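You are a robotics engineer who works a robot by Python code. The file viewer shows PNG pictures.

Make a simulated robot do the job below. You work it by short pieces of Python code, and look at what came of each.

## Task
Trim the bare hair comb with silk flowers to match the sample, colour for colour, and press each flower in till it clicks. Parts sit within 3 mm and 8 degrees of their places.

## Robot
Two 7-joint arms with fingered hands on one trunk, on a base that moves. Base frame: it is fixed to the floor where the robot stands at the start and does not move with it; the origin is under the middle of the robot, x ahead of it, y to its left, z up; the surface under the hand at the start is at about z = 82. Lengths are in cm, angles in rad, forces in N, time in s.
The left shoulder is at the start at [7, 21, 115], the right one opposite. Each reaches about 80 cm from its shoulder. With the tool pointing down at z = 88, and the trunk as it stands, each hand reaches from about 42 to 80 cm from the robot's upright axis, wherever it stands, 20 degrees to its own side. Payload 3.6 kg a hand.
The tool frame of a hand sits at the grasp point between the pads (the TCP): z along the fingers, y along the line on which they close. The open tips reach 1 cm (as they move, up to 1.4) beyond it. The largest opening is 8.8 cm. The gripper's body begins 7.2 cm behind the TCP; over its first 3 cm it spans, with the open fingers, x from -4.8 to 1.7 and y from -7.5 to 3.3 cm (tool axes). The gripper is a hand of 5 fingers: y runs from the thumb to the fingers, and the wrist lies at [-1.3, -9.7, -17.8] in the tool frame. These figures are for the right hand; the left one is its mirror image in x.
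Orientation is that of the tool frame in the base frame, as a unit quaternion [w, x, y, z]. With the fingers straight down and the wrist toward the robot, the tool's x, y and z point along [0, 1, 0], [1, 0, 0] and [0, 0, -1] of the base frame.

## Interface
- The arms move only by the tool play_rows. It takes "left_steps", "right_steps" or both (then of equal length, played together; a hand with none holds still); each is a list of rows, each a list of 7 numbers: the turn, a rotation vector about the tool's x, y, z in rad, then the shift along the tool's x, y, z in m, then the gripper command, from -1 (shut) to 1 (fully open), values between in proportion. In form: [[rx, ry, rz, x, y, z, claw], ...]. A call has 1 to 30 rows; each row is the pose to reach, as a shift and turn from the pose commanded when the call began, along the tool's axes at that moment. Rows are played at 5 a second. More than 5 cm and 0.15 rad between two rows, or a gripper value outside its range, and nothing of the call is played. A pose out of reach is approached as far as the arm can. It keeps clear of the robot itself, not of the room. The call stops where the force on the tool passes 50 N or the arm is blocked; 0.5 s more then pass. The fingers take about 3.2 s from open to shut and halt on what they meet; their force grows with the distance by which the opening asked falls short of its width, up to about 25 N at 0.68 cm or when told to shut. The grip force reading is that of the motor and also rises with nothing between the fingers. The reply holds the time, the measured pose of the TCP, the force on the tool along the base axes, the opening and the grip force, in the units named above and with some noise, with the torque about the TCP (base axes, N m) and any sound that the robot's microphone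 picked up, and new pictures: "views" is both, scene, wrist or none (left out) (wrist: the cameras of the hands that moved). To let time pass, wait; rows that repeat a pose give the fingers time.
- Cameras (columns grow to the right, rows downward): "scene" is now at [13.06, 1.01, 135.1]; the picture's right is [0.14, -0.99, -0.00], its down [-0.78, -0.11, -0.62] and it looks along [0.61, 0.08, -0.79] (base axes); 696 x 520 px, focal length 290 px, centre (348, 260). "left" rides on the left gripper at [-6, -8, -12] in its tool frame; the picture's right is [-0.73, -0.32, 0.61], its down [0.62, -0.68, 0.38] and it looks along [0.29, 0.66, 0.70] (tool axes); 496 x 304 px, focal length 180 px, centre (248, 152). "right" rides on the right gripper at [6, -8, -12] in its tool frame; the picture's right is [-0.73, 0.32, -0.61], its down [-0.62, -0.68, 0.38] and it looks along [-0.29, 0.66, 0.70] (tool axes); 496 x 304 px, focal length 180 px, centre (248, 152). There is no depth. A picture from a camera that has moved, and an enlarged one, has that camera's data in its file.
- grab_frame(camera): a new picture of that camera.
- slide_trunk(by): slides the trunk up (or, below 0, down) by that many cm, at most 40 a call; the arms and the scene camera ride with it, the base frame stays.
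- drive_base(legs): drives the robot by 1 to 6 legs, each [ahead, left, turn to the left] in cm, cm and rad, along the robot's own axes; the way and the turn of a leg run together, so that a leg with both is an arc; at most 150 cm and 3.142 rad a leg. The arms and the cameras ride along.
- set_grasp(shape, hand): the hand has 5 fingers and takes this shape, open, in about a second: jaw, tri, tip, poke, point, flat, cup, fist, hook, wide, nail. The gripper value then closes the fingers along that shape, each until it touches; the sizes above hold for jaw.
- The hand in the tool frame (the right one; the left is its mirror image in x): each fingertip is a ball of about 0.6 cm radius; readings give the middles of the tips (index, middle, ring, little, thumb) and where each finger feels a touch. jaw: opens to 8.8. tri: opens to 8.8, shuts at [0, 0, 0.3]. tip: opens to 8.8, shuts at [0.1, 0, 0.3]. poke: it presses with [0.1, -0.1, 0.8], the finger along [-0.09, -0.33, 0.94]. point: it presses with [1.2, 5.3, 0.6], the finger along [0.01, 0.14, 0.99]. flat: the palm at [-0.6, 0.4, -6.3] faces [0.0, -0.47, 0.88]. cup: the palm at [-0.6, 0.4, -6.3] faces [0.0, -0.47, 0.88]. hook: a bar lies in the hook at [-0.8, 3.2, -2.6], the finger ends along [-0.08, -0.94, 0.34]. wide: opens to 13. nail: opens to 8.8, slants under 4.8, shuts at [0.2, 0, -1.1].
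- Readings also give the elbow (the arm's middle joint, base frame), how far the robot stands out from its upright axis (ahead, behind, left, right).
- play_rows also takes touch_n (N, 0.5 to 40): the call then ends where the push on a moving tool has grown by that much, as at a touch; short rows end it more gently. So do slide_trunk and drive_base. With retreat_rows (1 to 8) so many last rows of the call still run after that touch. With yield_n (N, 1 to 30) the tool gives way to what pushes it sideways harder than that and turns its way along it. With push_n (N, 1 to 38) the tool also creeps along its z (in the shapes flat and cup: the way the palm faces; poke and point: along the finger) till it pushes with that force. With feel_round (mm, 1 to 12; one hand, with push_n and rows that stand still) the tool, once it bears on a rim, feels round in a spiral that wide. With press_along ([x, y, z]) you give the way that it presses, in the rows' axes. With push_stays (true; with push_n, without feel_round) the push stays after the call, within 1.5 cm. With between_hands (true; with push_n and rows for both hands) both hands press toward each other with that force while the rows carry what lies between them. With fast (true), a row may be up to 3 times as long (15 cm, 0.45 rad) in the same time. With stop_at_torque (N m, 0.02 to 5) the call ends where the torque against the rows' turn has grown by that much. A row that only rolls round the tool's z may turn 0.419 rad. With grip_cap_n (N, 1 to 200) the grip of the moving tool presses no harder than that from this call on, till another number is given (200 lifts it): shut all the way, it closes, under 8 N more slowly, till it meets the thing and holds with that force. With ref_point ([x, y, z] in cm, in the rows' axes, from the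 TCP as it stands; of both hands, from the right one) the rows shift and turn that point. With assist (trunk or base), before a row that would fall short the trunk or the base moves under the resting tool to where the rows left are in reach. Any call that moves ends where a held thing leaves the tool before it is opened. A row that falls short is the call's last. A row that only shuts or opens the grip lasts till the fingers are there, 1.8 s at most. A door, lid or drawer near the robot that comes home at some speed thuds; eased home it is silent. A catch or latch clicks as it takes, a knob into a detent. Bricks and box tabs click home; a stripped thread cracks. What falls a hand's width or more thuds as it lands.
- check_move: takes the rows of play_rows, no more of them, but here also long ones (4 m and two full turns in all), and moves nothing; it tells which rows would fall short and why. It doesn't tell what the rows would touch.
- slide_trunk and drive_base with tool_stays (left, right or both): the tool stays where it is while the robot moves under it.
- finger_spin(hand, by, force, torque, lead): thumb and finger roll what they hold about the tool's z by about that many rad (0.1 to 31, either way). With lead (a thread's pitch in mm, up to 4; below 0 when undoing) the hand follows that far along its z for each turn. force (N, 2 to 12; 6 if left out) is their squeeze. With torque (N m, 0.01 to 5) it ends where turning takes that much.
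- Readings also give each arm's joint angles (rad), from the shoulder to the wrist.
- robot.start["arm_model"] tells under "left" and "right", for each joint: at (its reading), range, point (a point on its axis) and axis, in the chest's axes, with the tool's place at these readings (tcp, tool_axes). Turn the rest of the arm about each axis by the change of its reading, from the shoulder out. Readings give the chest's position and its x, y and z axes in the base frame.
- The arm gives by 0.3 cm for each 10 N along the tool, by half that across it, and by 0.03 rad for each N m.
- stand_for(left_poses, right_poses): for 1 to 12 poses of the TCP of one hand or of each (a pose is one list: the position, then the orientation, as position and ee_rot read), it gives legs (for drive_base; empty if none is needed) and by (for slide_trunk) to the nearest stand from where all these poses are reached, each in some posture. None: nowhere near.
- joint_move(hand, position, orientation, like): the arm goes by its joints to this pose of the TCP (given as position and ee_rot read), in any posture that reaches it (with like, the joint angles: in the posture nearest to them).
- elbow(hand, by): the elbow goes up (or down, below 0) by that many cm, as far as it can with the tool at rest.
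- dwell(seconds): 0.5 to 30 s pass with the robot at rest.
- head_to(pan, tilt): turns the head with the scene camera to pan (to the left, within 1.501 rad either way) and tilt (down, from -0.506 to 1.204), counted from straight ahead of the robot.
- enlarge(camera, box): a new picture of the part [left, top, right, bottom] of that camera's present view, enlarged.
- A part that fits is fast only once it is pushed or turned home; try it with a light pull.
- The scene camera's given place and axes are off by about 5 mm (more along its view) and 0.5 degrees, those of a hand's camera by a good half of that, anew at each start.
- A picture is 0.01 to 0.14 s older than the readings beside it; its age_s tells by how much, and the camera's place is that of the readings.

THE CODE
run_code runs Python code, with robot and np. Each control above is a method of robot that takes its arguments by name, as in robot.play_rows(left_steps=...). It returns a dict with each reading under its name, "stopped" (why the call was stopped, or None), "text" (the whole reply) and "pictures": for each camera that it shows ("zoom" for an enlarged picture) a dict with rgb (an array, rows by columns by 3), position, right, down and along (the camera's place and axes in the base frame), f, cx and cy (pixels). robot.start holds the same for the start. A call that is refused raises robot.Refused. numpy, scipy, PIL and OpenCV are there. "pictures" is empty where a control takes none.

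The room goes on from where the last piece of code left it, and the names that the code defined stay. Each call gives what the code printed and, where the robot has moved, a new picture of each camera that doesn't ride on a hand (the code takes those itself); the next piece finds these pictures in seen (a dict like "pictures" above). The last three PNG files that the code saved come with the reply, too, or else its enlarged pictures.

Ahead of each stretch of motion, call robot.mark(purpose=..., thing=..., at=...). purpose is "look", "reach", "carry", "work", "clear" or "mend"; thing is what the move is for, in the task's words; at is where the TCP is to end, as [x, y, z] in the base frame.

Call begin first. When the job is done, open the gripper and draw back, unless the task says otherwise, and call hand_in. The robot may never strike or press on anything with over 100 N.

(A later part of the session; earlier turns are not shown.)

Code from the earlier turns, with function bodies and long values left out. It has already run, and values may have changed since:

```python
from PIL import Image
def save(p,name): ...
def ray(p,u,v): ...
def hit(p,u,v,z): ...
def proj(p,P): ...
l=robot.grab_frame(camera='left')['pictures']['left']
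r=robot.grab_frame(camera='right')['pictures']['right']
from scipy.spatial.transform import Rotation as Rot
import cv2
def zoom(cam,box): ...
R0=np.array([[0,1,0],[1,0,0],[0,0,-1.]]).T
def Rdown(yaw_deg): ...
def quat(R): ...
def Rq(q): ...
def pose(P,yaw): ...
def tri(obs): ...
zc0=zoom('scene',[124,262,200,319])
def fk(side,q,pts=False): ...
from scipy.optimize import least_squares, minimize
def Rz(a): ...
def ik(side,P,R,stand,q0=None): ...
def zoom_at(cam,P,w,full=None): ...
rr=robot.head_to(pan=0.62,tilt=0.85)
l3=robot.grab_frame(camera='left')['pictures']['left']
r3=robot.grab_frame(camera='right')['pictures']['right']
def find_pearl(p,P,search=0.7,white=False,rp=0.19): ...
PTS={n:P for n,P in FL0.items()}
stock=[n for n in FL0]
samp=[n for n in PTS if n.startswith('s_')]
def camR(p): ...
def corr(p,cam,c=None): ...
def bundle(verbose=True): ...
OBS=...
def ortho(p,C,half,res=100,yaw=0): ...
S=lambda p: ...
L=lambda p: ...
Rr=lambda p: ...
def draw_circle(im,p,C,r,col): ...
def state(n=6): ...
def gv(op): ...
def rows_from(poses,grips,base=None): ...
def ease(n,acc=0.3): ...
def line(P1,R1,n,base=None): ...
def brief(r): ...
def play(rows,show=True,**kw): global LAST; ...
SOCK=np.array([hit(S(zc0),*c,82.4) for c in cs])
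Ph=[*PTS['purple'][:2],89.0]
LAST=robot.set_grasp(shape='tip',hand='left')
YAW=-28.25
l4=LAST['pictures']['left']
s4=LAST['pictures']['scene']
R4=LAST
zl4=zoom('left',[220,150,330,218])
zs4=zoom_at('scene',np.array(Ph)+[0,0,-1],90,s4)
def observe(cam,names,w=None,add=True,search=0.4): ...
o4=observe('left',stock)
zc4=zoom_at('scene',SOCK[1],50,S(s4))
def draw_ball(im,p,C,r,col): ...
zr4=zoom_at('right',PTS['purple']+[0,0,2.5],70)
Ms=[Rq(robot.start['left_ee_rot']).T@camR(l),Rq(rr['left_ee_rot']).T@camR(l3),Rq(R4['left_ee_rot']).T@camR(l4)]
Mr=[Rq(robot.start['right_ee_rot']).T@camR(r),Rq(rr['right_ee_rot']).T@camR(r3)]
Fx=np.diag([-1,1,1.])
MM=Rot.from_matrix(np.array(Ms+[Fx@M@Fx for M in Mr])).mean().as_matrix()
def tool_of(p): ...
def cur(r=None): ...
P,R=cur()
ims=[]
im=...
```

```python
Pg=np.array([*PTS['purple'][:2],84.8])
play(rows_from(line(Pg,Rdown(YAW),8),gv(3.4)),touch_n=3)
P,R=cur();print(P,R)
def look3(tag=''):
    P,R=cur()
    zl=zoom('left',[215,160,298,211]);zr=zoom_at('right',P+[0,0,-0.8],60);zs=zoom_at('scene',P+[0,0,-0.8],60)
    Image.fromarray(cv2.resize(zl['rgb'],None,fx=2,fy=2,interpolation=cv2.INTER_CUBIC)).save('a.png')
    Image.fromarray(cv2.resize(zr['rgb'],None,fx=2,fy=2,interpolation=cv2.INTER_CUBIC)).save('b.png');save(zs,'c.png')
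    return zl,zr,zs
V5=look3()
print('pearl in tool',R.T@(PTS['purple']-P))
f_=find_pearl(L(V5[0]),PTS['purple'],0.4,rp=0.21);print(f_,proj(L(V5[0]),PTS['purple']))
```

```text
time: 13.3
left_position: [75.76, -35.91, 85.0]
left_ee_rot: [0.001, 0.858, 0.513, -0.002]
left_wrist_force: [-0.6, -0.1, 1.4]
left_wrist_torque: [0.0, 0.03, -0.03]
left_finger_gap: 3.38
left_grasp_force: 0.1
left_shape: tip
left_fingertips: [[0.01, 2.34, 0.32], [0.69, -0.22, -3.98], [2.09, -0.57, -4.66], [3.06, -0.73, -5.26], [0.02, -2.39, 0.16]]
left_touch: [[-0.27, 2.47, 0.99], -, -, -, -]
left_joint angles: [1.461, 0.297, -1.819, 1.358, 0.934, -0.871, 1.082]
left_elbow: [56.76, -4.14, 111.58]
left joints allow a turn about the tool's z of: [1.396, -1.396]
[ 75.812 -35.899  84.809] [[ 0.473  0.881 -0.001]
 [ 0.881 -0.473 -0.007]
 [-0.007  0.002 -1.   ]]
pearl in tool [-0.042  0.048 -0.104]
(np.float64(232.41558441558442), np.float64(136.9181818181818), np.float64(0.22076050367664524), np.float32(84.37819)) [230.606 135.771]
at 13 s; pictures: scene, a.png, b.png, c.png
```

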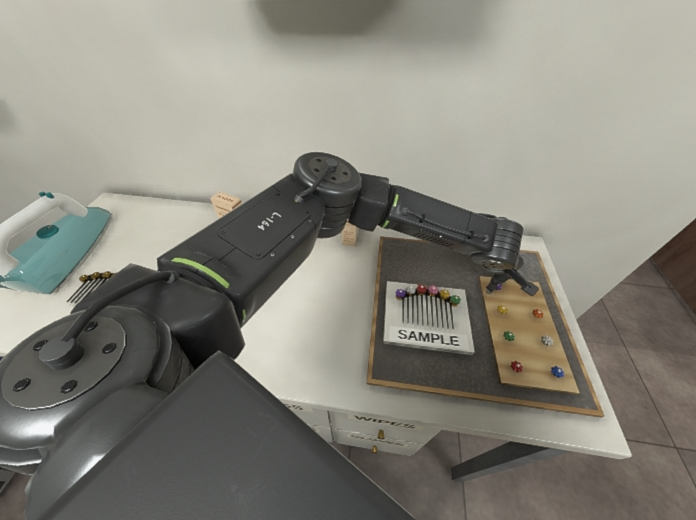

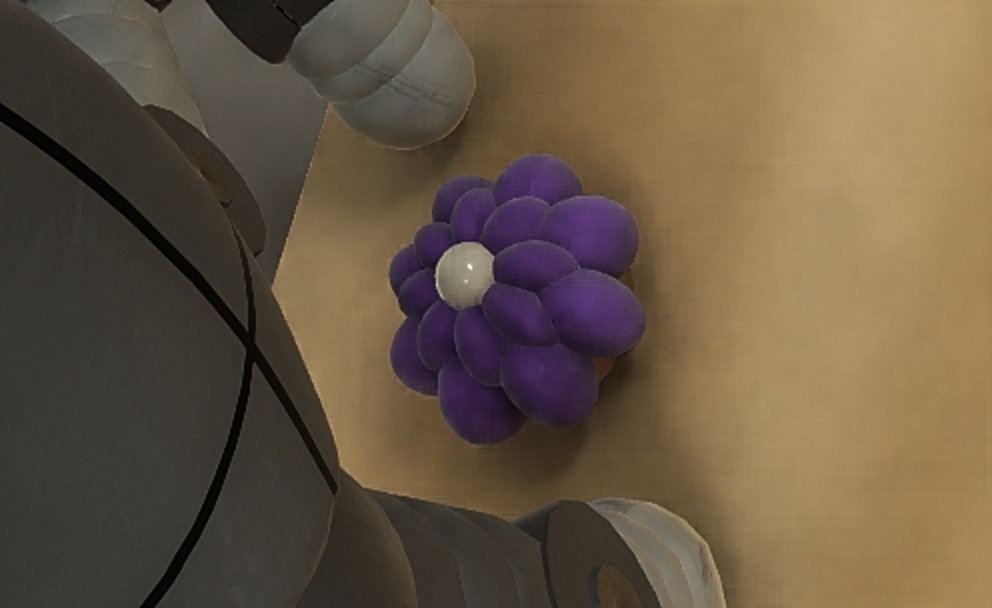

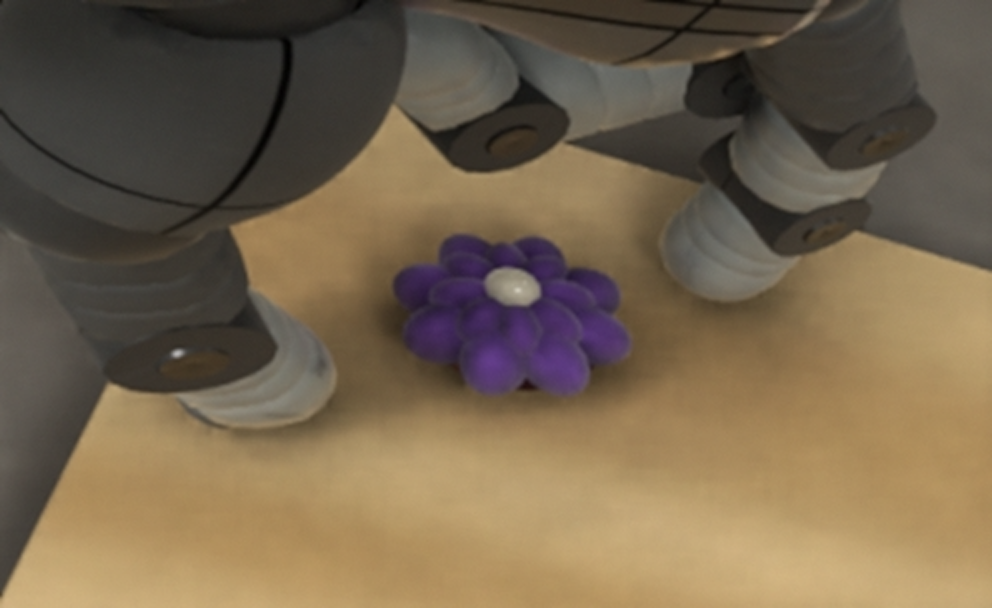

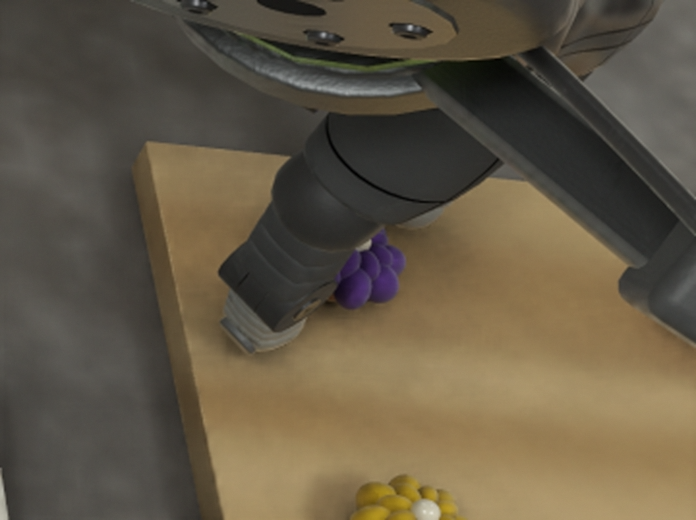

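```python
OBS.append(('left',V5[0],'purple',f_[0],f_[1]))
o5=observe('left',['pink','yellow','orange','green'])
play([[0,0,0,0,0,-0.001,gv(3.0)],[0,0,0,0,0,-0.001,-1],[0,0,0,0,0,-0.001,-1]],grip_cap_n=10)
P,R=cur();print(P,R)
V6=look3()
f_=find_pearl(L(V6[0]),PTS['purple'],0.4,rp=0.21);print(f_,proj(L(V6[0]),PTS['purple']))
```

```text
left pink [248.28 151.63   0.19  74.02] d [-0. -0.  0.] True
left yellow [250.49 154.75   0.24 144.19] d [-0.03  0.01  0.  ] True
left orange [248.86 152.9    0.23 140.75] d [-0.02  0.01  0.  ] True
left green [437.68 154.25   0.27 115.14] d [-0.02 -0.    0.  ] True
time: 14.0
left_position: [75.76, -35.89, 85.08]
left_ee_rot: [0.001, 0.858, 0.513, -0.002]
left_wrist_force: [-0.2, 0.2, 0.3]
left_wrist_torque: [0.01, -0.01, -0.02]
left_finger_gap: 2.65
left_grasp_force: 8.6
left_shape: tip
left_fingertips: [[0.0, 1.37, 0.21], [0.74, -0.28, -4.35], [2.07, -0.59, -4.9], [3.06, -0.67, -5.49], [0.02, -1.52, 0.18]]
left_touch: [[-0.14, 1.03, 0.16], -, -, -, [-0.04, -0.98, 0.11]]
left_joint angles: [1.463, 0.298, -1.817, 1.363, 0.934, -0.876, 1.084]
left_elbow: [56.67, -3.87, 111.44]
left joints allow a turn about the tool's z of: [1.396, -1.396]
stopped in row 2 (left hand): the held thing left the tool; the commanded pose is now the measured one
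[ 75.688 -35.838  84.898] [[ 0.473  0.881 -0.001]
 [ 0.881 -0.473 -0.003]
 [-0.003  0.001 -1.   ]]
(np.float64(229.18487928843712), np.float64(138.70838627700127), np.float64(0.22547067626141518), np.float32(81.939514)) [230.621 129.948]
at 14 s; pictures: scene, a.png, b.png, c.png
```

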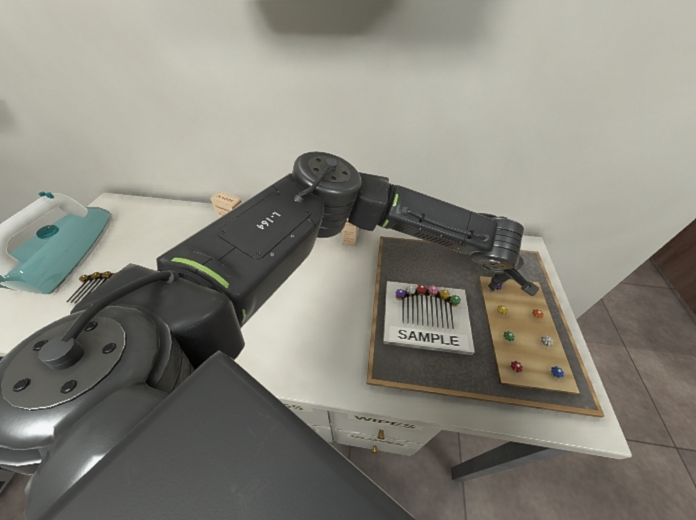

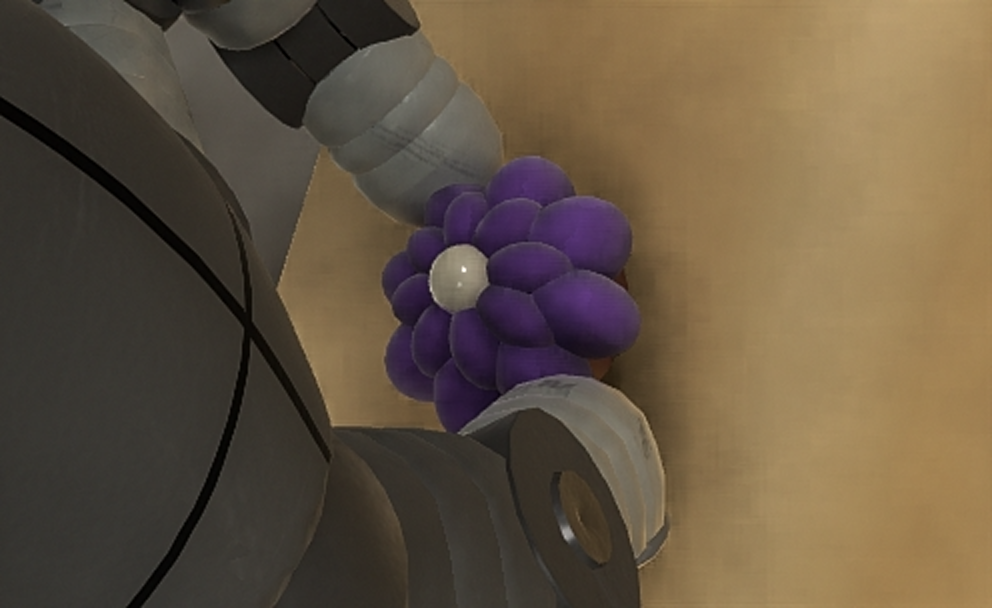

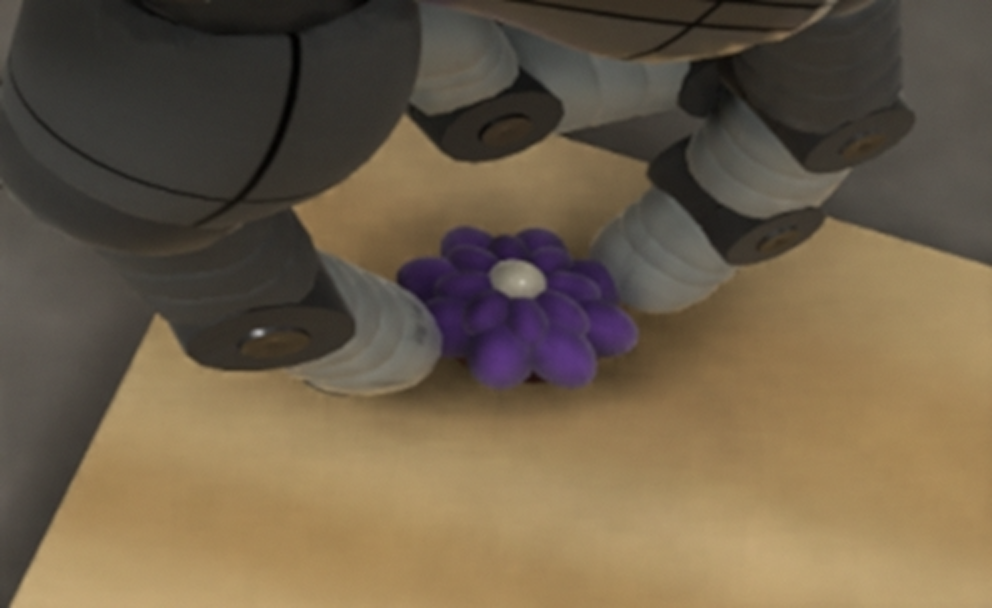

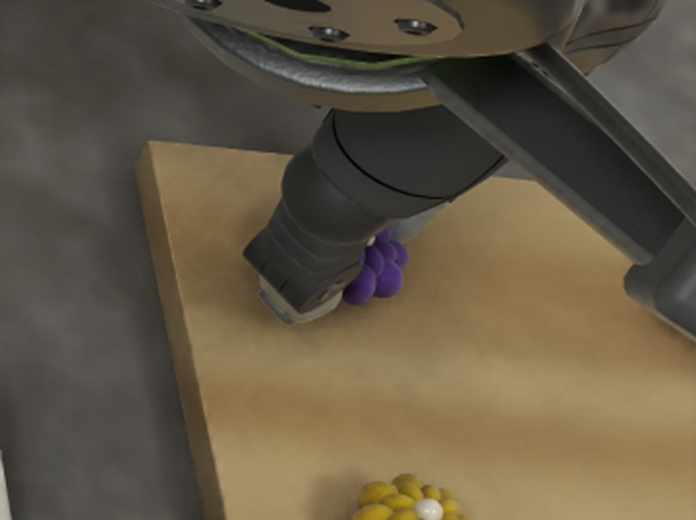

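```python
o6=observe('left',['purple','pink','yellow','orange'],add=False)
P,R=cur();print(P)
robot.mark(purpose='carry',thing='purple silk flower',at=[float(SOCK[0][0]),float(SOCK[0][1]),83.6])
play(rows_from(line(P+[0,0,5],Rdown(YAW),7),-1))
P,R=cur();print(P,R)
V7=look3()
f_=find_pearl(L(V7[0]),P,0.5,rp=0.21);print(f_)
g_=find_pearl(Rr(V7[1]),P,0.5,rp=0.21);print(g_)
Q,res=tri([(L(V7[0]),*f_[:2]),(Rr(V7[1]),*g_[:2])]);print('pearl in tool',R.T@(Q-P),res)
```

```text
left purple [246.57 160.63   0.22  89.13] d [-0.05  0.11  0.  ] True
left pink [251.97 156.22   0.19  74.8 ] d [-0.12  0.06  0.  ] True
left yellow [256.57 162.99   0.24 152.97] d [-0.12  0.06  0.  ] True
left orange [255.43 159.39   0.23 142.64] d [-0.13  0.09  0.  ] True
[ 75.688 -35.838  84.898]
time: 15.9
left_position: [75.81, -35.94, 90.09]
left_ee_rot: [0.001, 0.858, 0.513, -0.002]
left_wrist_force: [-0.2, -0.8, -0.2]
left_wrist_torque: [-0.01, -0.02, 0.03]
left_finger_gap: 2.36
left_grasp_force: 4.4
left_shape: tip
left_fingertips: [[-0.03, 1.51, 0.24], [0.68, -0.22, -4.76], [2.11, -0.53, -5.48], [3.04, -0.57, -5.89], [0.05, -1.46, 0.13]]
left_touch: [[-0.05, 1.09, 0.18], -, -, -, [-0.15, -1.0, 0.26]]
left_joint angles: [1.538, 0.326, -1.765, 1.424, 1.009, -0.956, 1.04]
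left_elbow: [56.93, -3.32, 113.76]
left joints allow a turn about the tool's z of: [1.396, -1.396]
[ 75.871 -35.976  89.99 ] [[ 0.474  0.881  0.002]
 [ 0.881 -0.474 -0.006]
 [-0.004  0.004 -1.   ]]
(np.float64(232.25563909774436), np.float64(140.95112781954887), np.float64(0.22553174891578023), np.float32(61.582935))
(np.float64(247.19868173258004), np.float64(142.8201506591337), np.float64(0.2707253267483949), np.float32(68.44528))
pearl in tool [-0.004  0.046  0.102] [0.07 0.07]
at 16 s; pictures: scene, a.png, b.png, c.png
```

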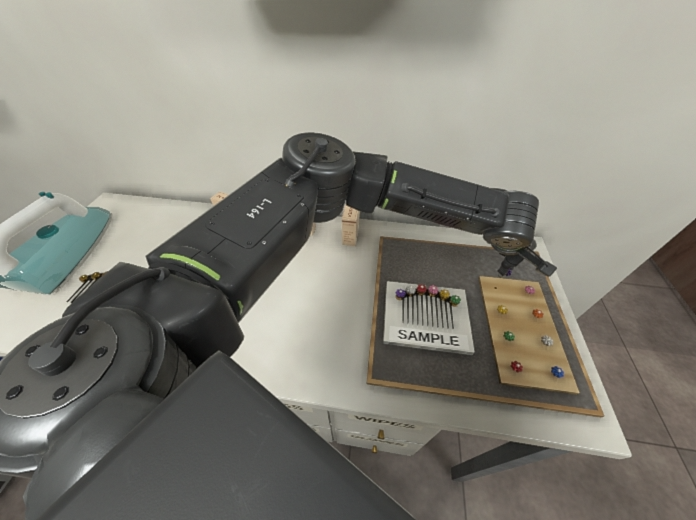

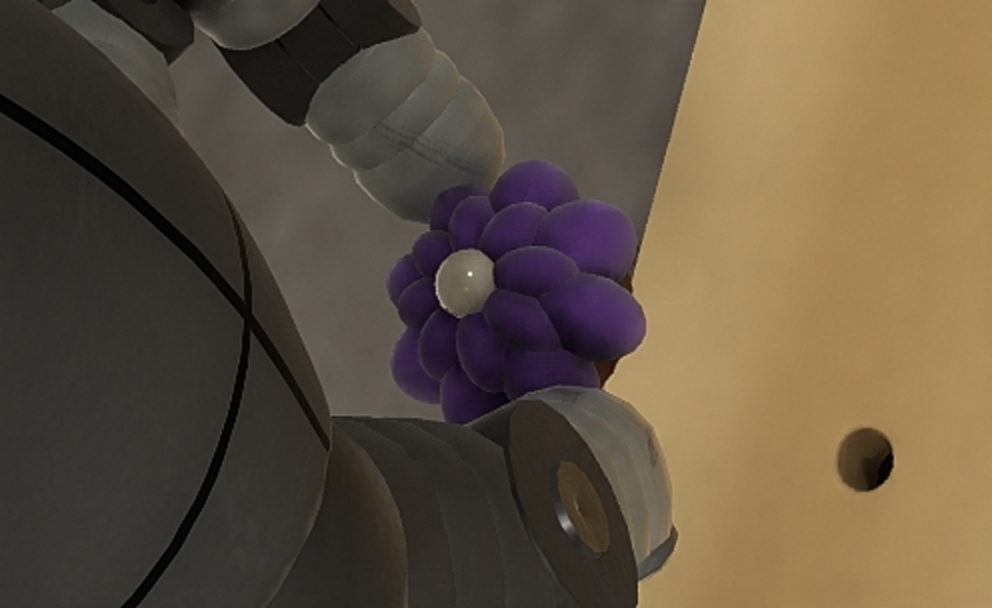

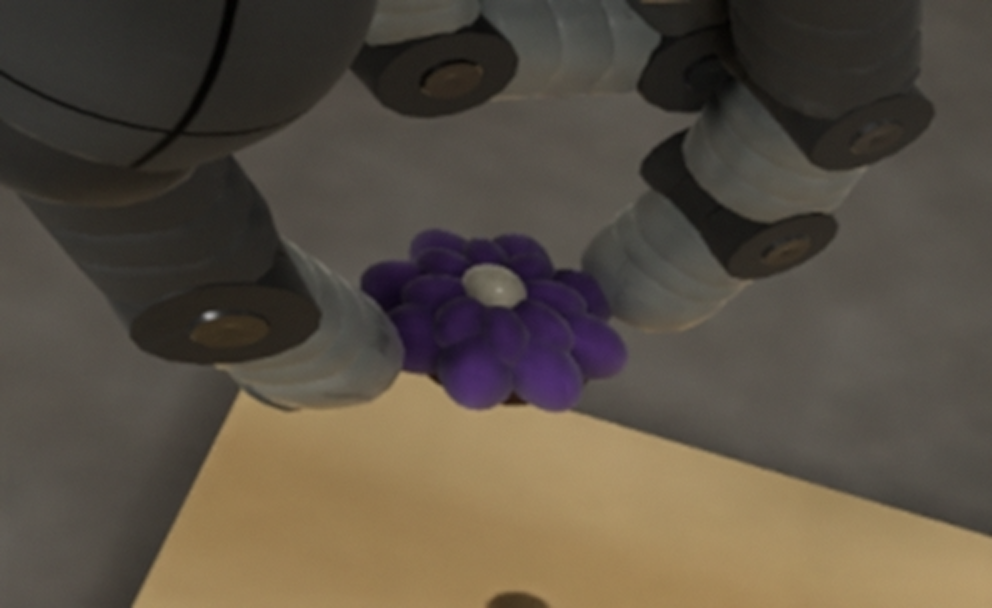

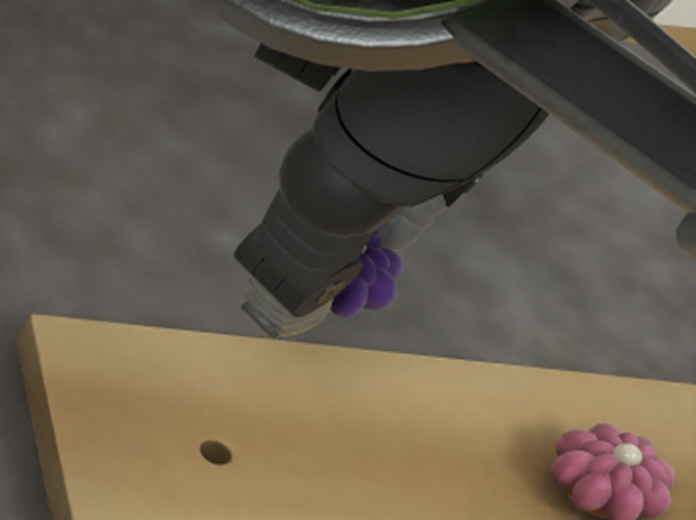

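```python
def in_tool(p):
    # the left camera's picture, with its calibrated place given in the tool frame
    q=dict(p);q['position']=np.array([-6,-8,-12.]);q['right'],q['down'],q['along']=MM.T
    return corr(q,'left')
print('pearl before',hit(in_tool(V5[0]),232.4,136.9,-0.1),'held',hit(in_tool(V7[0]),*f_[:2],0.0))
o7=observe('left',['pink','yellow','orange'],add=False)
def sweep(P1,R1,n,mid=(62.5,9.0),ztop=94.5,acc=0.2):
    P0,Rb=cur();P1=np.array(P1,float);t=np.linspace(0,1,400)[:,None]
    c=2*np.array(mid)-(P0[:2]+P1[:2])/2
    xy=(1-t)**2*P0[:2]+2*t*(1-t)*c+t**2*P1[:2]
    zl=P0[2]+(P1[2]-P0[2])*t;z=zl+(ztop-(P0[2]+P1[2])/2)*(1-np.abs(2*t-1)**3)
    X=np.hstack([xy,z]);sl=np.r_[0,np.cumsum(np.linalg.norm(np.diff(X,axis=0),axis=1))];sl/=sl[-1]
    rv=Rot.from_matrix(Rb.T@R1).as_rotvec()
    ps=[(np.array([np.interp(k,sl,X[:,j]) for j in range(3)]),Rb@Rot.from_rotvec(rv*k).as_matrix()) for k in ease(n,acc)]
    print('max step',np.linalg.norm(np.diff([P0]+[p[0] for p in ps],axis=0),axis=1).max())
    return ps
YAW=15.1
ps=sweep([*SOCK[0][:2],89.0],Rdown(YAW),27)
rows=rows_from(ps,-1)
ck=robot.check_move(left_steps=rows);print(ck['text'])
if ck['text'].startswith('every row is in reach'):
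    play(rows,views='wrist')
    l8=LAST['pictures']['left'];Image.fromarray(cv2.resize(l8['rgb'],None,fx=2,fy=2,interpolation=cv2.INTER_CUBIC)).save('a.png')
    zl8=zoom('left',[215,160,298,211]);zl8b=zoom('left',[235,140,395,238])
    Image.fromarray(cv2.resize(zl8['rgb'],None,fx=2,fy=2,interpolation=cv2.INTER_CUBIC)).save('b.png')
    im=zl8b['rgb'].copy()
    for q in SOCK: draw_circle(im,L(zl8b),q,0.92,(255,0,0))
    Image.fromarray(cv2.resize(im,None,fx=2,fy=2,interpolation=cv2.INTER_CUBIC)).save('c.png')
    print(cur())
```

```text
pearl before [-0.058  0.017 -0.1  ] held [0.017 0.032 0.   ]
left pink [243.66 146.96   0.21  70.68] d [ 0.15 -0.07  0.  ] True
left yellow [241.07 144.18   0.25 145.28] d [ 0.12 -0.05  0.  ] True
left orange [241.33 146.06   0.24 139.4 ] d [ 0.13 -0.07  0.  ] True
max step 4.35883801302937
every row is in reach
left fingertips at the last pose, as now bent (base frame): [[41.0, 51.6, 89.2], [39.2, 51.8, 94.1], [38.6, 53.1, 94.8], [38.2, 54.1, 95.2], [38.1, 50.8, 89.2]]
time: 22.8
left_position: [39.55, 51.11, 89.35]
left_ee_rot: [-0.003, 0.609, 0.793, 0.001]
left_wrist_force: [0.7, 0.6, -1.3]
left_wrist_torque: [0.02, 0.01, 0.0]
left_finger_gap: 1.95
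left_grasp_force: 4.3
left_shape: tip
left_fingertips: [[-0.07, 1.48, 0.28], [0.68, -0.28, -4.84], [2.08, -0.36, -5.36], [3.13, -0.54, -5.84], [-0.12, -1.49, 0.19]]
left_touch: [[-0.02, 1.11, 0.23], -, -, -, [-0.1, -1.0, 0.2]]
left_joint angles: [1.925, 2.234, -1.773, 1.025, 1.813, -1.065, -0.859]
left_elbow: [16.34, 24.03, 109.11]
left joints allow a turn about the tool's z of: [0.349, -2.443]
(array([39.665, 51.244, 89.15 ]), array([[-0.257,  0.966, -0.005],
       [ 0.966,  0.257,  0.002],
       [ 0.003, -0.005, -1.   ]]))
at 23 s; pictures: scene, a.png, b.png, c.png
```

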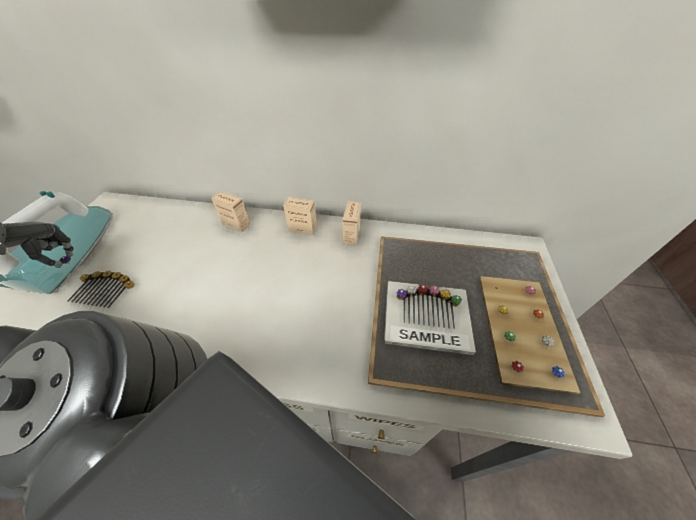

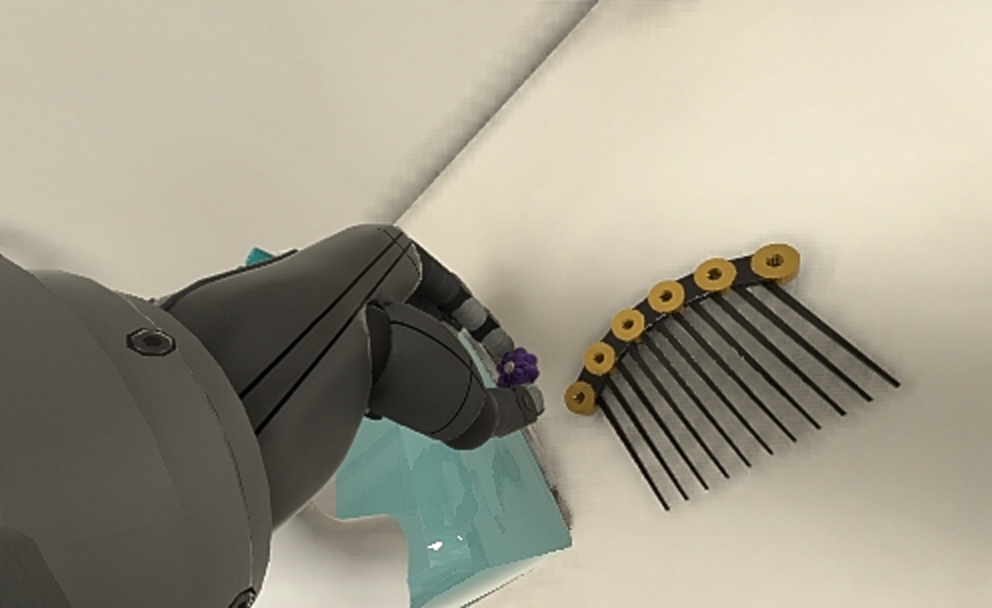

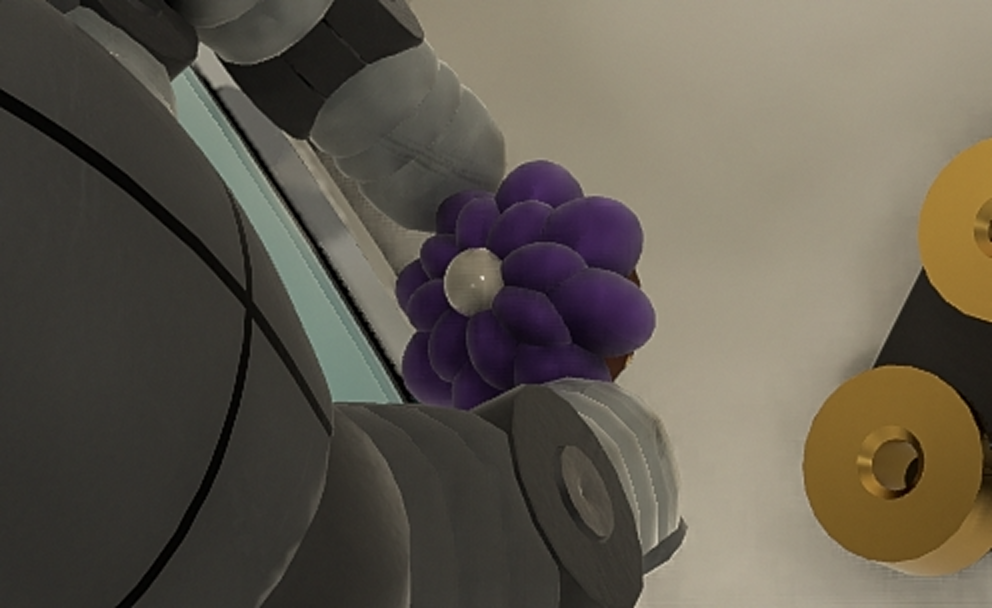

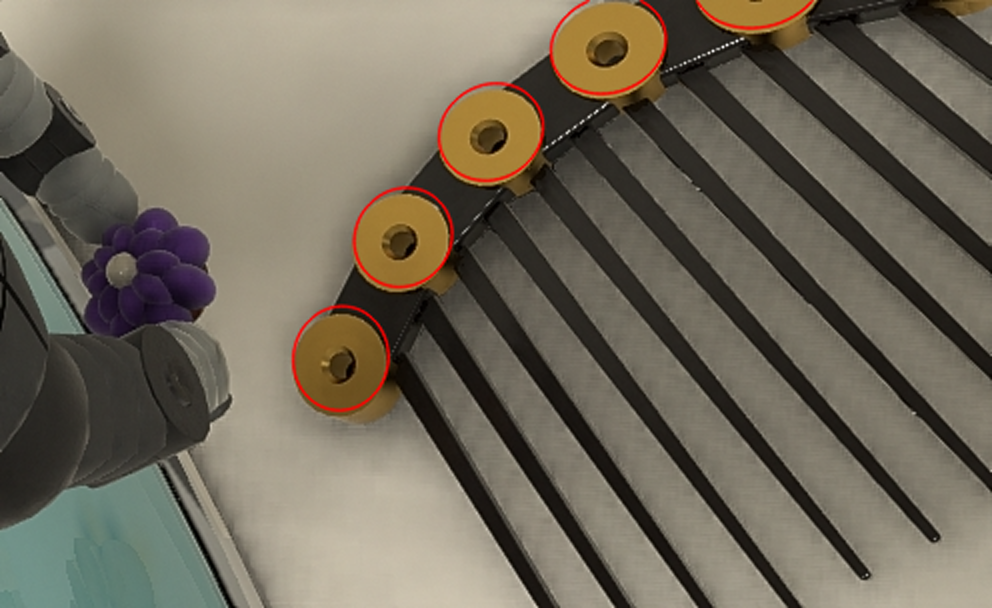

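```python
P,R=cur()
zs8=zoom_at('scene',P+[0,0,-0.8],30);save(zs8,'a.png')
zs8b=zoom('scene',[0,185,180,320]);save(zs8b,'b.png')
zs8c=zoom_at('scene',SOCK.mean(0),66)
def disc_center(p,C,r0=0.9):
    # centre of a socket's top disc in the plane z=C[2], from the edges of a rectified picture
    C=np.array(C,float)
    for it in range(3):
        im=cv2.GaussianBlur(ortho(p,C,1.5,100).astype(np.float32),(0,0),1.5)
        g=(im[...,0]-im[...,2])
        th=np.linspace(0,2*np.pi,90,endpoint=False);w=0.35 if it==0 else 0.12;rs=np.arange(r0-w,r0+w,0.01)
        X=rs[None]*np.cos(th)[:,None];Y=rs[None]*np.sin(th)[:,None]
        pr=cv2.remap(g,((1.5-Y)*100-0.5).astype(np.float32),((1.5-X)*100-0.5).astype(np.float32),cv2.INTER_LINEAR)
        dg=np.gradient(pr,axis=1);k=dg.argmin(1);st=-dg.min(1);ok=st>0.45*np.percentile(st,75)
        pts=np.c_[rs[k]*np.cos(th),rs[k]*np.sin(th)][ok]
        sol=least_squares(lambda x:np.r_[np.hypot(*(pts-x[:2]).T)-x[2],2*(x[2]-r0)],[0,0,r0],loss='cauchy',f_scale=0.015 if it else 0.05)
        C[:2]+=sol.x[:2]
    return C,sol.x[2],(np.abs(sol.fun)<0.025).sum()
SO=[]
for i in range(6):
    z=zoom_at('left',SOCK[i],82,L(l8))
    c1,r1,n1=disc_center(L(z),SOCK[i]);c2,r2,n2=disc_center(S(zs8c),SOCK[i]);c3,r3_,n3=disc_center(S(zc0),SOCK[i])
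    ob=[(L(z),*proj(L(z),c1)),(S(zs8c),*proj(S(zs8c),c2)),(S(zc0),*proj(S(zc0),c3))]
    SO.append((z,proj(L(z),c1),proj(S(zs8c),c2),proj(S(zc0),c3),c1,c2,c3))
    print(i,c1,round(r1,3),n1,c2,round(r2,3),n2,c3,round(r3_,3),n3,tri(ob))
for j in (4,5,6):
    Q=np.array([x[j] for x in SO]);print(np.linalg.norm(np.diff(Q,axis=0),axis=1),np.linalg.norm(Q[0]-Q[-1]))
Q=np.array([PTS[n] for n in samp]);print(np.linalg.norm(np.diff(Q,axis=0),axis=1),np.linalg.norm(Q[0]-Q[-1]))
```

```text
0 [39.737 51.236 82.4  ] 0.901 74 [39.857 51.22  82.4  ] 0.901 71 [39.845 51.179 82.4  ] 0.899 66 (array([39.831, 51.249, 82.352]), array([0.075, 0.039, 0.045]))
1 [41.459 49.492 82.4  ] 0.905 85 [41.574 49.483 82.4  ] 0.905 78 [41.562 49.45  82.4  ] 0.901 75 (array([41.553, 49.509, 82.351]), array([0.068, 0.037, 0.038]))
2 [42.683 47.372 82.4  ] 0.904 87 [42.795 47.372 82.4  ] 0.904 77 [42.779 47.334 82.4  ] 0.904 77 (array([42.773, 47.383, 82.357]), array([0.062, 0.039, 0.032]))
3 [43.322 45.007 82.4  ] 0.904 83 [43.436 45.013 82.4  ] 0.906 78 [43.421 44.981 82.4  ] 0.905 80 (array([43.409, 45.012, 82.369]), array([0.063, 0.039, 0.029]))
4 [43.339 42.557 82.4  ] 0.902 84 [43.453 42.574 82.4  ] 0.905 75 [43.439 42.543 82.4  ] 0.904 86 (array([43.419, 42.556, 82.385]), array([0.063, 0.04 , 0.027]))
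5 [42.734 40.189 82.4  ] 0.9 76 [42.849 40.212 82.4  ] 0.903 59 [42.837 40.184 82.4  ] 0.902 63 (array([42.809, 40.185, 82.397]), array([0.066, 0.041, 0.027]))
[2.45  2.448 2.45  2.45  2.444] 11.446028228944945
[2.442 2.439 2.445 2.439 2.437] 11.407630621252242
[2.437 2.441 2.439 2.438 2.435] 11.395098984657652
[2.41  2.471 2.429 2.455 2.441] 11.419107840951801
at 23 s; pictures: a.png, b.png
```

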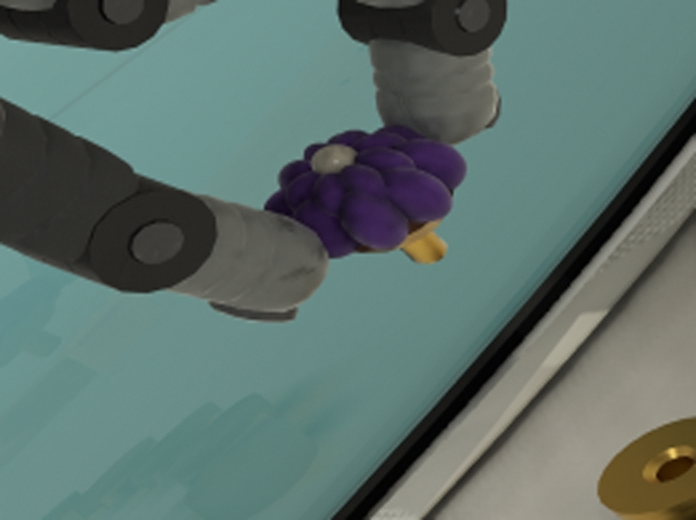

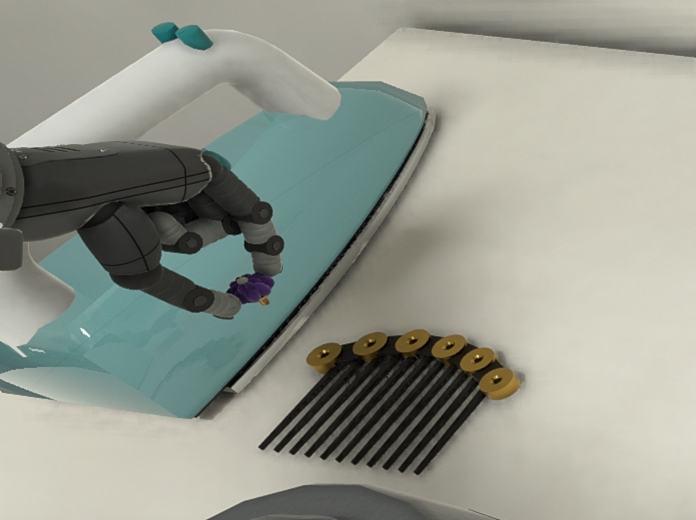

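```python
from scipy.ndimage import map_coordinates
SH=np.array([0.66,-0.55,0.42,0.275,0.27,0.0, 0.38,-0.22,0.31,0.17,0.15,0.0, 0.22])
def ells(sh):
    Cs=[];As=[]
    for ring,off in ((sh[:6],0),(sh[6:12],np.pi/8)):
        for k in range(8):
            t=off+k*np.pi/4;c,s_=np.cos(t),np.sin(t);Z=np.array([[c,-s_,0],[s_,c,0],[0,0,1]])
            cp,sp=np.cos(ring[5]),np.sin(ring[5]);Y=np.array([[cp,0,sp],[0,1,0],[-sp,0,cp]])
            Cs.append(Z@[ring[0],0,ring[1]]);As.append(Z@Y@np.diag(ring[2:5]))
    Cs.append(np.zeros(3));As.append(np.eye(3)*sh[12])
    return np.array(Cs),np.array(As)
TH=np.linspace(0,2*np.pi,36,endpoint=False)
def projN(p,X):
    Q=X-p['position'];d=Q@p['along'];return np.stack([p['cx']+p['f']*(Q@p['right'])/d,p['cy']+p['f']*(Q@p['down'])/d],-1)
def contour(p,T,Rf,sh,vis=False):
    Cs,As=ells(sh);o=Rf.T@(p['position']-T);Ai=np.linalg.inv(As)
    oo=np.einsum('nij,nj->ni',Ai,o-Cs);D=np.linalg.norm(oo,axis=1)[:,None];w=oo/D
    e1=np.cross(w,np.einsum('nij,j->ni',Ai,Rf.T@p['down']));e1/=np.linalg.norm(e1,axis=1)[:,None];e2=np.cross(w,e1)
    U=(w/D)[:,None]+np.sqrt(1-1/D**2)[:,None]*(np.cos(TH)[None,:,None]*e1[:,None]+np.sin(TH)[None,:,None]*e2[:,None])
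    X=Cs[:,None]+np.einsum('nij,nkj->nki',As,U);uv=projN(p,X@Rf.T+T)
    if not vis: return uv.reshape(-1,2)
    tg=np.roll(uv,-1,1)-np.roll(uv,1,1);nm=np.stack([tg[...,1],-tg[...,0]],-1);nm/=np.linalg.norm(nm,axis=-1)[...,None]
    Xf=X.reshape(-1,3);idx=np.repeat(np.arange(17),len(TH));v=np.ones(len(Xf),bool)
    for j in range(17):
        d=(Xf-o)@Ai[j].T;a_=(d*d).sum(1);b_=d@oo[j];c_=oo[j]@oo[j]-1;dis=b_**2-a_*c_
        t=(-b_-np.sqrt(np.maximum(dis,0)))/a_;v&=~((dis>0)&(t<1)&(idx!=j))
    return uv.reshape(-1,2),nm.reshape(-1,2),v
def edges(p,uv,nm,w):
    im=cv2.GaussianBlur(np.sqrt(p['rgb'].astype(np.float32)),(0,0),0.8);ss=np.arange(-w,w+.01,0.25)
    X=uv[:,None]+nm[:,None]*ss[None,:,None]-0.5
    pr=np.stack([map_coordinates(im[...,c],[X[...,1],X[...,0]],order=1,mode='nearest') for c in range(3)],-1)
    from scipy.ndimage import gaussian_filter1d
    g=np.linalg.norm(gaussian_filter1d(pr,2,axis=1,order=1),axis=-1)*4
    k=(g*np.exp(-0.5*(ss/(w*0.9))**2)).argmax(1);st=g[np.arange(len(k)),k]
    return uv+nm*ss[k][:,None],(st>0.2)&(k>1)&(k<len(ss)-2)
def overlay(p,T,Rf,k=3,half=1.9,stem=1.85):
    uv,nm,v=contour(p,T,Rf,SH,True);c=proj(p,T-Rf[:,2]*0.6);h=int(half*p['f']/((T-p['position'])@p['along']))
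    im=cv2.resize(p['rgb'],None,fx=k,fy=k,interpolation=cv2.INTER_CUBIC)
    for q in uv[v]: cv2.circle(im,tuple(int(x) for x in q*k),1,(0,255,0),-1)
    cv2.circle(im,tuple(int(x) for x in proj(p,T-Rf[:,2]*stem)*k),3,(255,0,0),-1)
    return cv2.resize(cv2.getRectSubPix(im,(2*h*k,2*h*k),tuple(map(float,c*k))),(500,500),interpolation=cv2.INTER_AREA)
refs=[(L(V5[0]),PTS['purple']),(L(o4['purple'][0]),PTS['purple']),(L(o4['green'][0]),PTS['green']),(L(o4['pink'][0]),PTS['pink']),(L(o5['orange'][0]),PTS['orange']),(L(o5['pink'][0]),PTS['pink'])]
x=np.r_[SH,np.radians(16.75),np.zeros(2*len(refs))]
for it,w in enumerate([6,5,4,3,3,2.5,2]):
    data=[]
    for i,(p,T) in enumerate(refs):
        uv,nm,v=contour(p,T+np.r_[x[14+2*i:16+2*i],0],Rz(x[13]),x[:13],True);tg,ok=edges(p,uv,nm,w);data.append((tg,nm,v&ok))
    def f(x):
        return np.concatenate([((contour(p,T+np.r_[x[14+2*i:16+2*i],0],Rz(x[13]),x[:13])-data[i][0])*data[i][1]).sum(1)[data[i][2]] for i,(p,T) in enumerate(refs)])
    sol=least_squares(f,x,loss='cauchy',f_scale=max(0.5,w/4));x=sol.x
SH=x[:13];print(SH,np.degrees(x[13]),x[14:],np.median(np.abs(sol.fun)))
Image.fromarray(np.hstack([overlay(refs[i][0],refs[i][1]+np.r_[x[14+2*i:16+2*i],0],Rz(x[13])) for i in (0,4)])).save('a.png')
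```

```text
[ 0.629 -0.556  0.447  0.3    0.434  1.628  0.41  -0.213  0.317  0.204
  0.301  0.561  0.239] 16.866012402277477 [-0.084 -0.001 -0.031 -0.004  0.031  0.013 -0.046  0.044 -0.039  0.059
 -0.087  0.063] 0.2341665459501072
at 23 s; pictures: a.png
```

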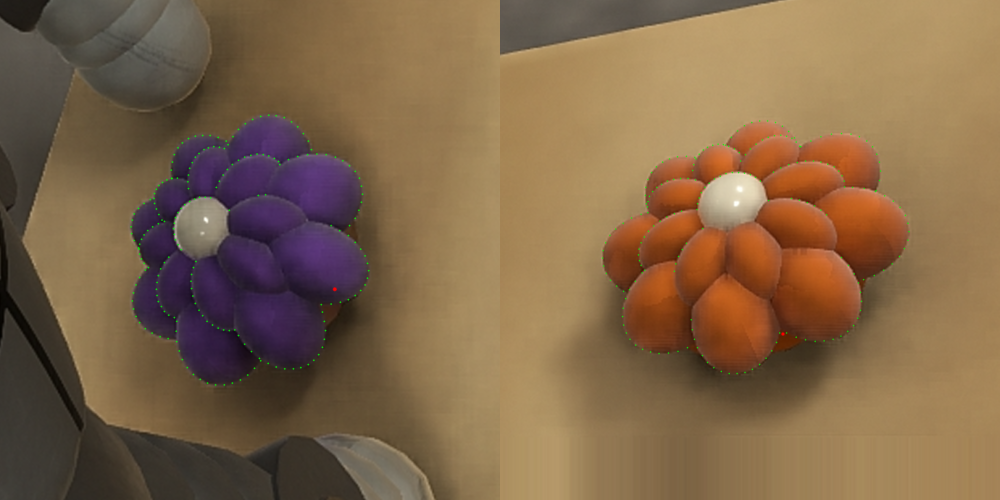

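```python
def fit_flower(ps,T,Rf,ws=(9,7,5,4,3,2.5,2),zsig=0.05,tilt=True):
    T0=np.array(T,float);x=np.zeros(6)
    pose_=lambda x:(T0+x[:3],Rf@Rot.from_rotvec(x[3:]).as_matrix())
    for w in ws:
        data=[]
        for p in ps:
            uv,nm,v=contour(p,*pose_(x),SH,True);tg,ok=edges(p,uv,nm,w);data.append((tg,nm,v&ok))
        ts=(0.2 if w<6 else 0.01) if tilt else 1e-4
        f=lambda x:np.concatenate([((contour(p,*pose_(x),SH)-d[0])*d[1]).sum(1)[d[2]] for p,d in zip(ps,data)])
        fs=max(0.5,w/4)
        def g(x):
            r_=f(x);return np.r_[np.sign(r_)*fs*np.sqrt(np.log1p((r_/fs)**2)),x[2]/zsig,x[3:5]/ts]
        sol=least_squares(g,x);x=sol.x
    r_=np.abs(f(x))
    return (*pose_(x),(round(float(np.median(r_)),2),int((r_<0.7).sum())))
def held(p,T=(0,0,0.05),yaw=0.0):
    Rf=R0.T@Rz(np.radians(yaw))
    T,Rf,q=fit_flower([in_tool(p)],T,Rf,zsig=0.02)
    print('pearl',T,'stem dir',-Rf[:,2],'tip',T-1.85*Rf[:,2],'yaw',round(np.degrees(np.arctan2(Rf[0,0],Rf[1,0])),1),q)
    return T,Rf
held(V5[0],(-0.05,0,-0.03));held(V7[0],(0,0.03,0.06));T8,Rf8=held(zl8,(-0.02,-0.03,0.06))
P,R=cur()
Tw,Rw,q=fit_flower([S(zs8)],P+R@T8+[0.1,0,0],R@Rf8,zsig=0.02);print('scene',Tw,Rw[:,2],q,'left',P+R@T8,(R@Rf8)[:,2])
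Image.fromarray(np.hstack([overlay(in_tool(zl8),T8,Rf8),overlay(S(zs8),Tw,Rw)])).save('a.png')
tipL=P+R@(T8-1.85*Rf8[:,2]);print('tip by hand cam',tipL,'needed shift',SO[0][4]-tipL)
tipS=Tw-1.85*Rw[:,2];print('tip by scene',tipS,'needed',SO[0][5]-tipS, proj(S(zs8),tipS))
```

```text
pearl [-0.057  0.008 -0.053] stem dir [ 0.005 -0.002  1.   ] tip [-0.048  0.004  1.797] yaw 0.0 (0.24, 201)
pearl [0.009 0.023 0.039] stem dir [0.003 0.002 1.   ] tip [0.015 0.027 1.889] yaw 1.9 (0.25, 164)
pearl [-0.056 -0.014  0.039] stem dir [ 0.015 -0.02   1.   ] tip [-0.028 -0.05   1.889] yaw 4.9 (0.23, 161)
scene [39.814 51.064 89.117] [0.03  0.005 1.   ] (0.26, 149) left [39.666 51.186 89.111] [ 0.028 -0.011  1.   ]
tip by hand cam [39.614 51.207 87.261] needed shift [ 0.123  0.029 -4.861]
tip by scene [39.76  51.056 87.268] needed [ 0.098  0.165 -4.868] [431.457 255.353]
at 23 s; pictures: a.png
```

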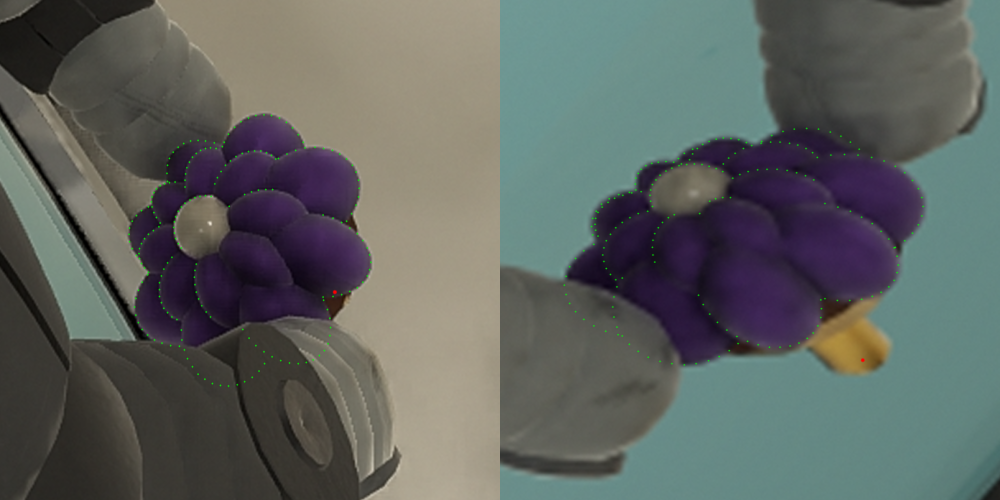

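```python
MODEL=np.mean([[x[j] for x in SO] for j in (4,5,6)],axis=0);SOCK=MODEL.copy();ZS=82.4;STEM=1.78
def rigid(A,B):
    ca,cb=A.mean(0),B.mean(0);a_=(A-ca)[:,:2];b_=(B-cb)[:,:2]
    th=np.arctan2((a_[:,0]*b_[:,1]-a_[:,1]*b_[:,0]).sum(),(a_*b_).sum()) if len(A)>1 else 0
    return lambda X:(X-ca)@Rz(th).T+cb,th
CYAW=np.degrees(np.arctan2(*(MODEL[0]-MODEL[-1])[1::-1]))-90;print(CYAW)
def upright(R,Rf_tool):
    # tool orientation that makes the held flower upright and square to the comb
    Rw=R@Rf_tool;y=np.degrees(np.arctan2(Rw[1,0],Rw[0,0]));yt=CYAW+45*np.round((y-CYAW)/45)
    return Rz(np.radians(yt))@Rf_tool.T
Rt=upright(R,Rf8);tip_t=T8-STEM*Rf8[:,2]
Pt=SO[0][4]+[0,0.03,0.35]-Rt@tip_t;print(Pt,Rt)
play(rows_from(line(Pt,Rt,8),-1),touch_n=3)
def measure(i,empty,Tg,yawg,filled=(),show=True):
    P,R=cur();fl=L(robot.grab_frame(camera='left')['pictures']['left']);fs=S(robot.grab_frame(camera='scene')['pictures']['scene'])
    zl=zoom('left',[215,160,298,211]);T,Rf=held(zl,Tg,yawg)
    zs=zoom_at('scene',(SOCK.mean(0)+P)/2,84,fs)
    out={}
    for cam in ('left','scene'):
        A=[];B=[]
        for j in empty:
            p=L(zoom_at('left',SOCK[j],82,fl)) if cam=='left' else S(zs)
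            c,r_,n=disc_center(p,SOCK[j])
            if n>45: A.append(SOCK[j]);B.append(c)
        for j in filled:
            p=L(zoom_at('left',SOCK[j]+[0,0,HP],82,fl)) if cam=='left' else S(zs)
            Tj,Rj,q=fit_flower([p],SOCK[j]+[0,0,HP],Rz(np.radians(CYAW)),zsig=1e-3,tilt=False)
            if q[1]>100: A.append(SOCK[j]);B.append(Tj-[0,0,HP])
        if not A: print(cam,'sees no reference');continue
        A=np.array(A);B=np.array(B);fn,th=rigid(A,B);out[cam]=fn(SOCK)
        print(cam,'n',len(A),'comb shift',(B-A).mean(0)[:2],'turn',round(np.degrees(th),2),'res',np.abs(fn(A)-B).max().round(3))
    Tl=P+R@T;Tw,Rw,q=fit_flower([S(zs)],Tl+(out['scene'][i]-out['left'][i] if len(out)==2 else 0),R@Rf,zsig=0.01)
    rel=Tl-out['left'][i];print('pearl rel. socket: hand cam',rel)
    if 'scene' in out:
        rs_=Tw-out['scene'][i];d1=Tl-fl['position'];d2=Tw-fs['position'];d1/=d1[2];d2/=d2[2]
        dz=np.linalg.lstsq((d1-d2)[:2,None],(rs_-rel)[:2]-d2[:2]*(rs_-rel)[2],rcond=None)[0][0]
        st=rel+d1*dz;print('scene cam',rs_,q,'stereo',st,'miss',(rs_+d2*(st[2]-rs_[2])-st)[:2])
    else: st=rel
    ax=(R@Rf)[:,2];print('axis',ax,Rw[:,2],'tip rel',rel-STEM*ax,'stereo',st-STEM*ax)
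    if show:
        Image.fromarray(cv2.resize(zl['rgb'],None,fx=2,fy=2,interpolation=cv2.INTER_CUBIC)).save('a.png');save(zoom_at('scene',P-[0,0,1],40,fs),'b.png')
    return dict(P=P,R=R,T=T,Rf=Rf,rel=rel,st=st,ax=ax,out=out,yaw=np.degrees(np.arctan2(Rf[0,0],Rf[1,0])),zl=zl,zs=zs)
m=measure(0,[1,2,3,4,5],T8,4.9)
```

```text
15.20191582604636
[39.74  51.324 84.569] [[-0.179  0.984  0.022]
 [ 0.984  0.179 -0.011]
 [-0.015  0.02  -1.   ]]
time: 25.5
left_position: [39.59, 51.23, 84.82]
left_ee_rot: [0.012, 0.638, 0.77, 0.004]
left_wrist_force: [-0.6, -0.9, -0.4]
left_wrist_torque: [-0.02, 0.0, 0.02]
left_finger_gap: 1.93
left_grasp_force: 4.2
left_shape: tip
left_fingertips: [[-0.07, 1.48, 0.28], [0.72, -0.3, -4.79], [2.12, -0.36, -5.35], [3.13, -0.54, -5.84], [-0.02, -1.49, 0.28]]
left_touch: [[0.07, 1.05, 0.32], -, -, -, [-0.13, -1.02, 0.2]]
left_joint angles: [2.093, 2.204, -1.897, 0.857, 1.862, -1.086, -1.075]
left_elbow: [18.45, 23.74, 106.61]
left joints allow a turn about the tool's z of: [0.175, -2.618]
pearl [-0.015 -0.038  0.03 ] stem dir [ 0.018 -0.014  1.   ] tip [ 0.018 -0.063  1.879] yaw 1.9 (0.22, 175)
left n 5 comb shift [-0.081  0.01 ] turn -0.08 res 0.035
scene n 5 comb shift [ 0.041 -0.006] turn 0.06 res 0.01
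pearl rel. socket: hand cam [-0.192  0.066  2.297]
scene cam [-0.099 -0.119  2.297] (0.25, 166) stereo [-0.056  0.201  2.066] miss [0.012 0.005]
axis [-0.006 -0.006  1.   ] [-0.01  0.01  1.  ] tip rel [-0.181  0.076  0.517] stereo [-0.045  0.211  0.286]
at 26 s; pictures: scene, a.png, b.png
```

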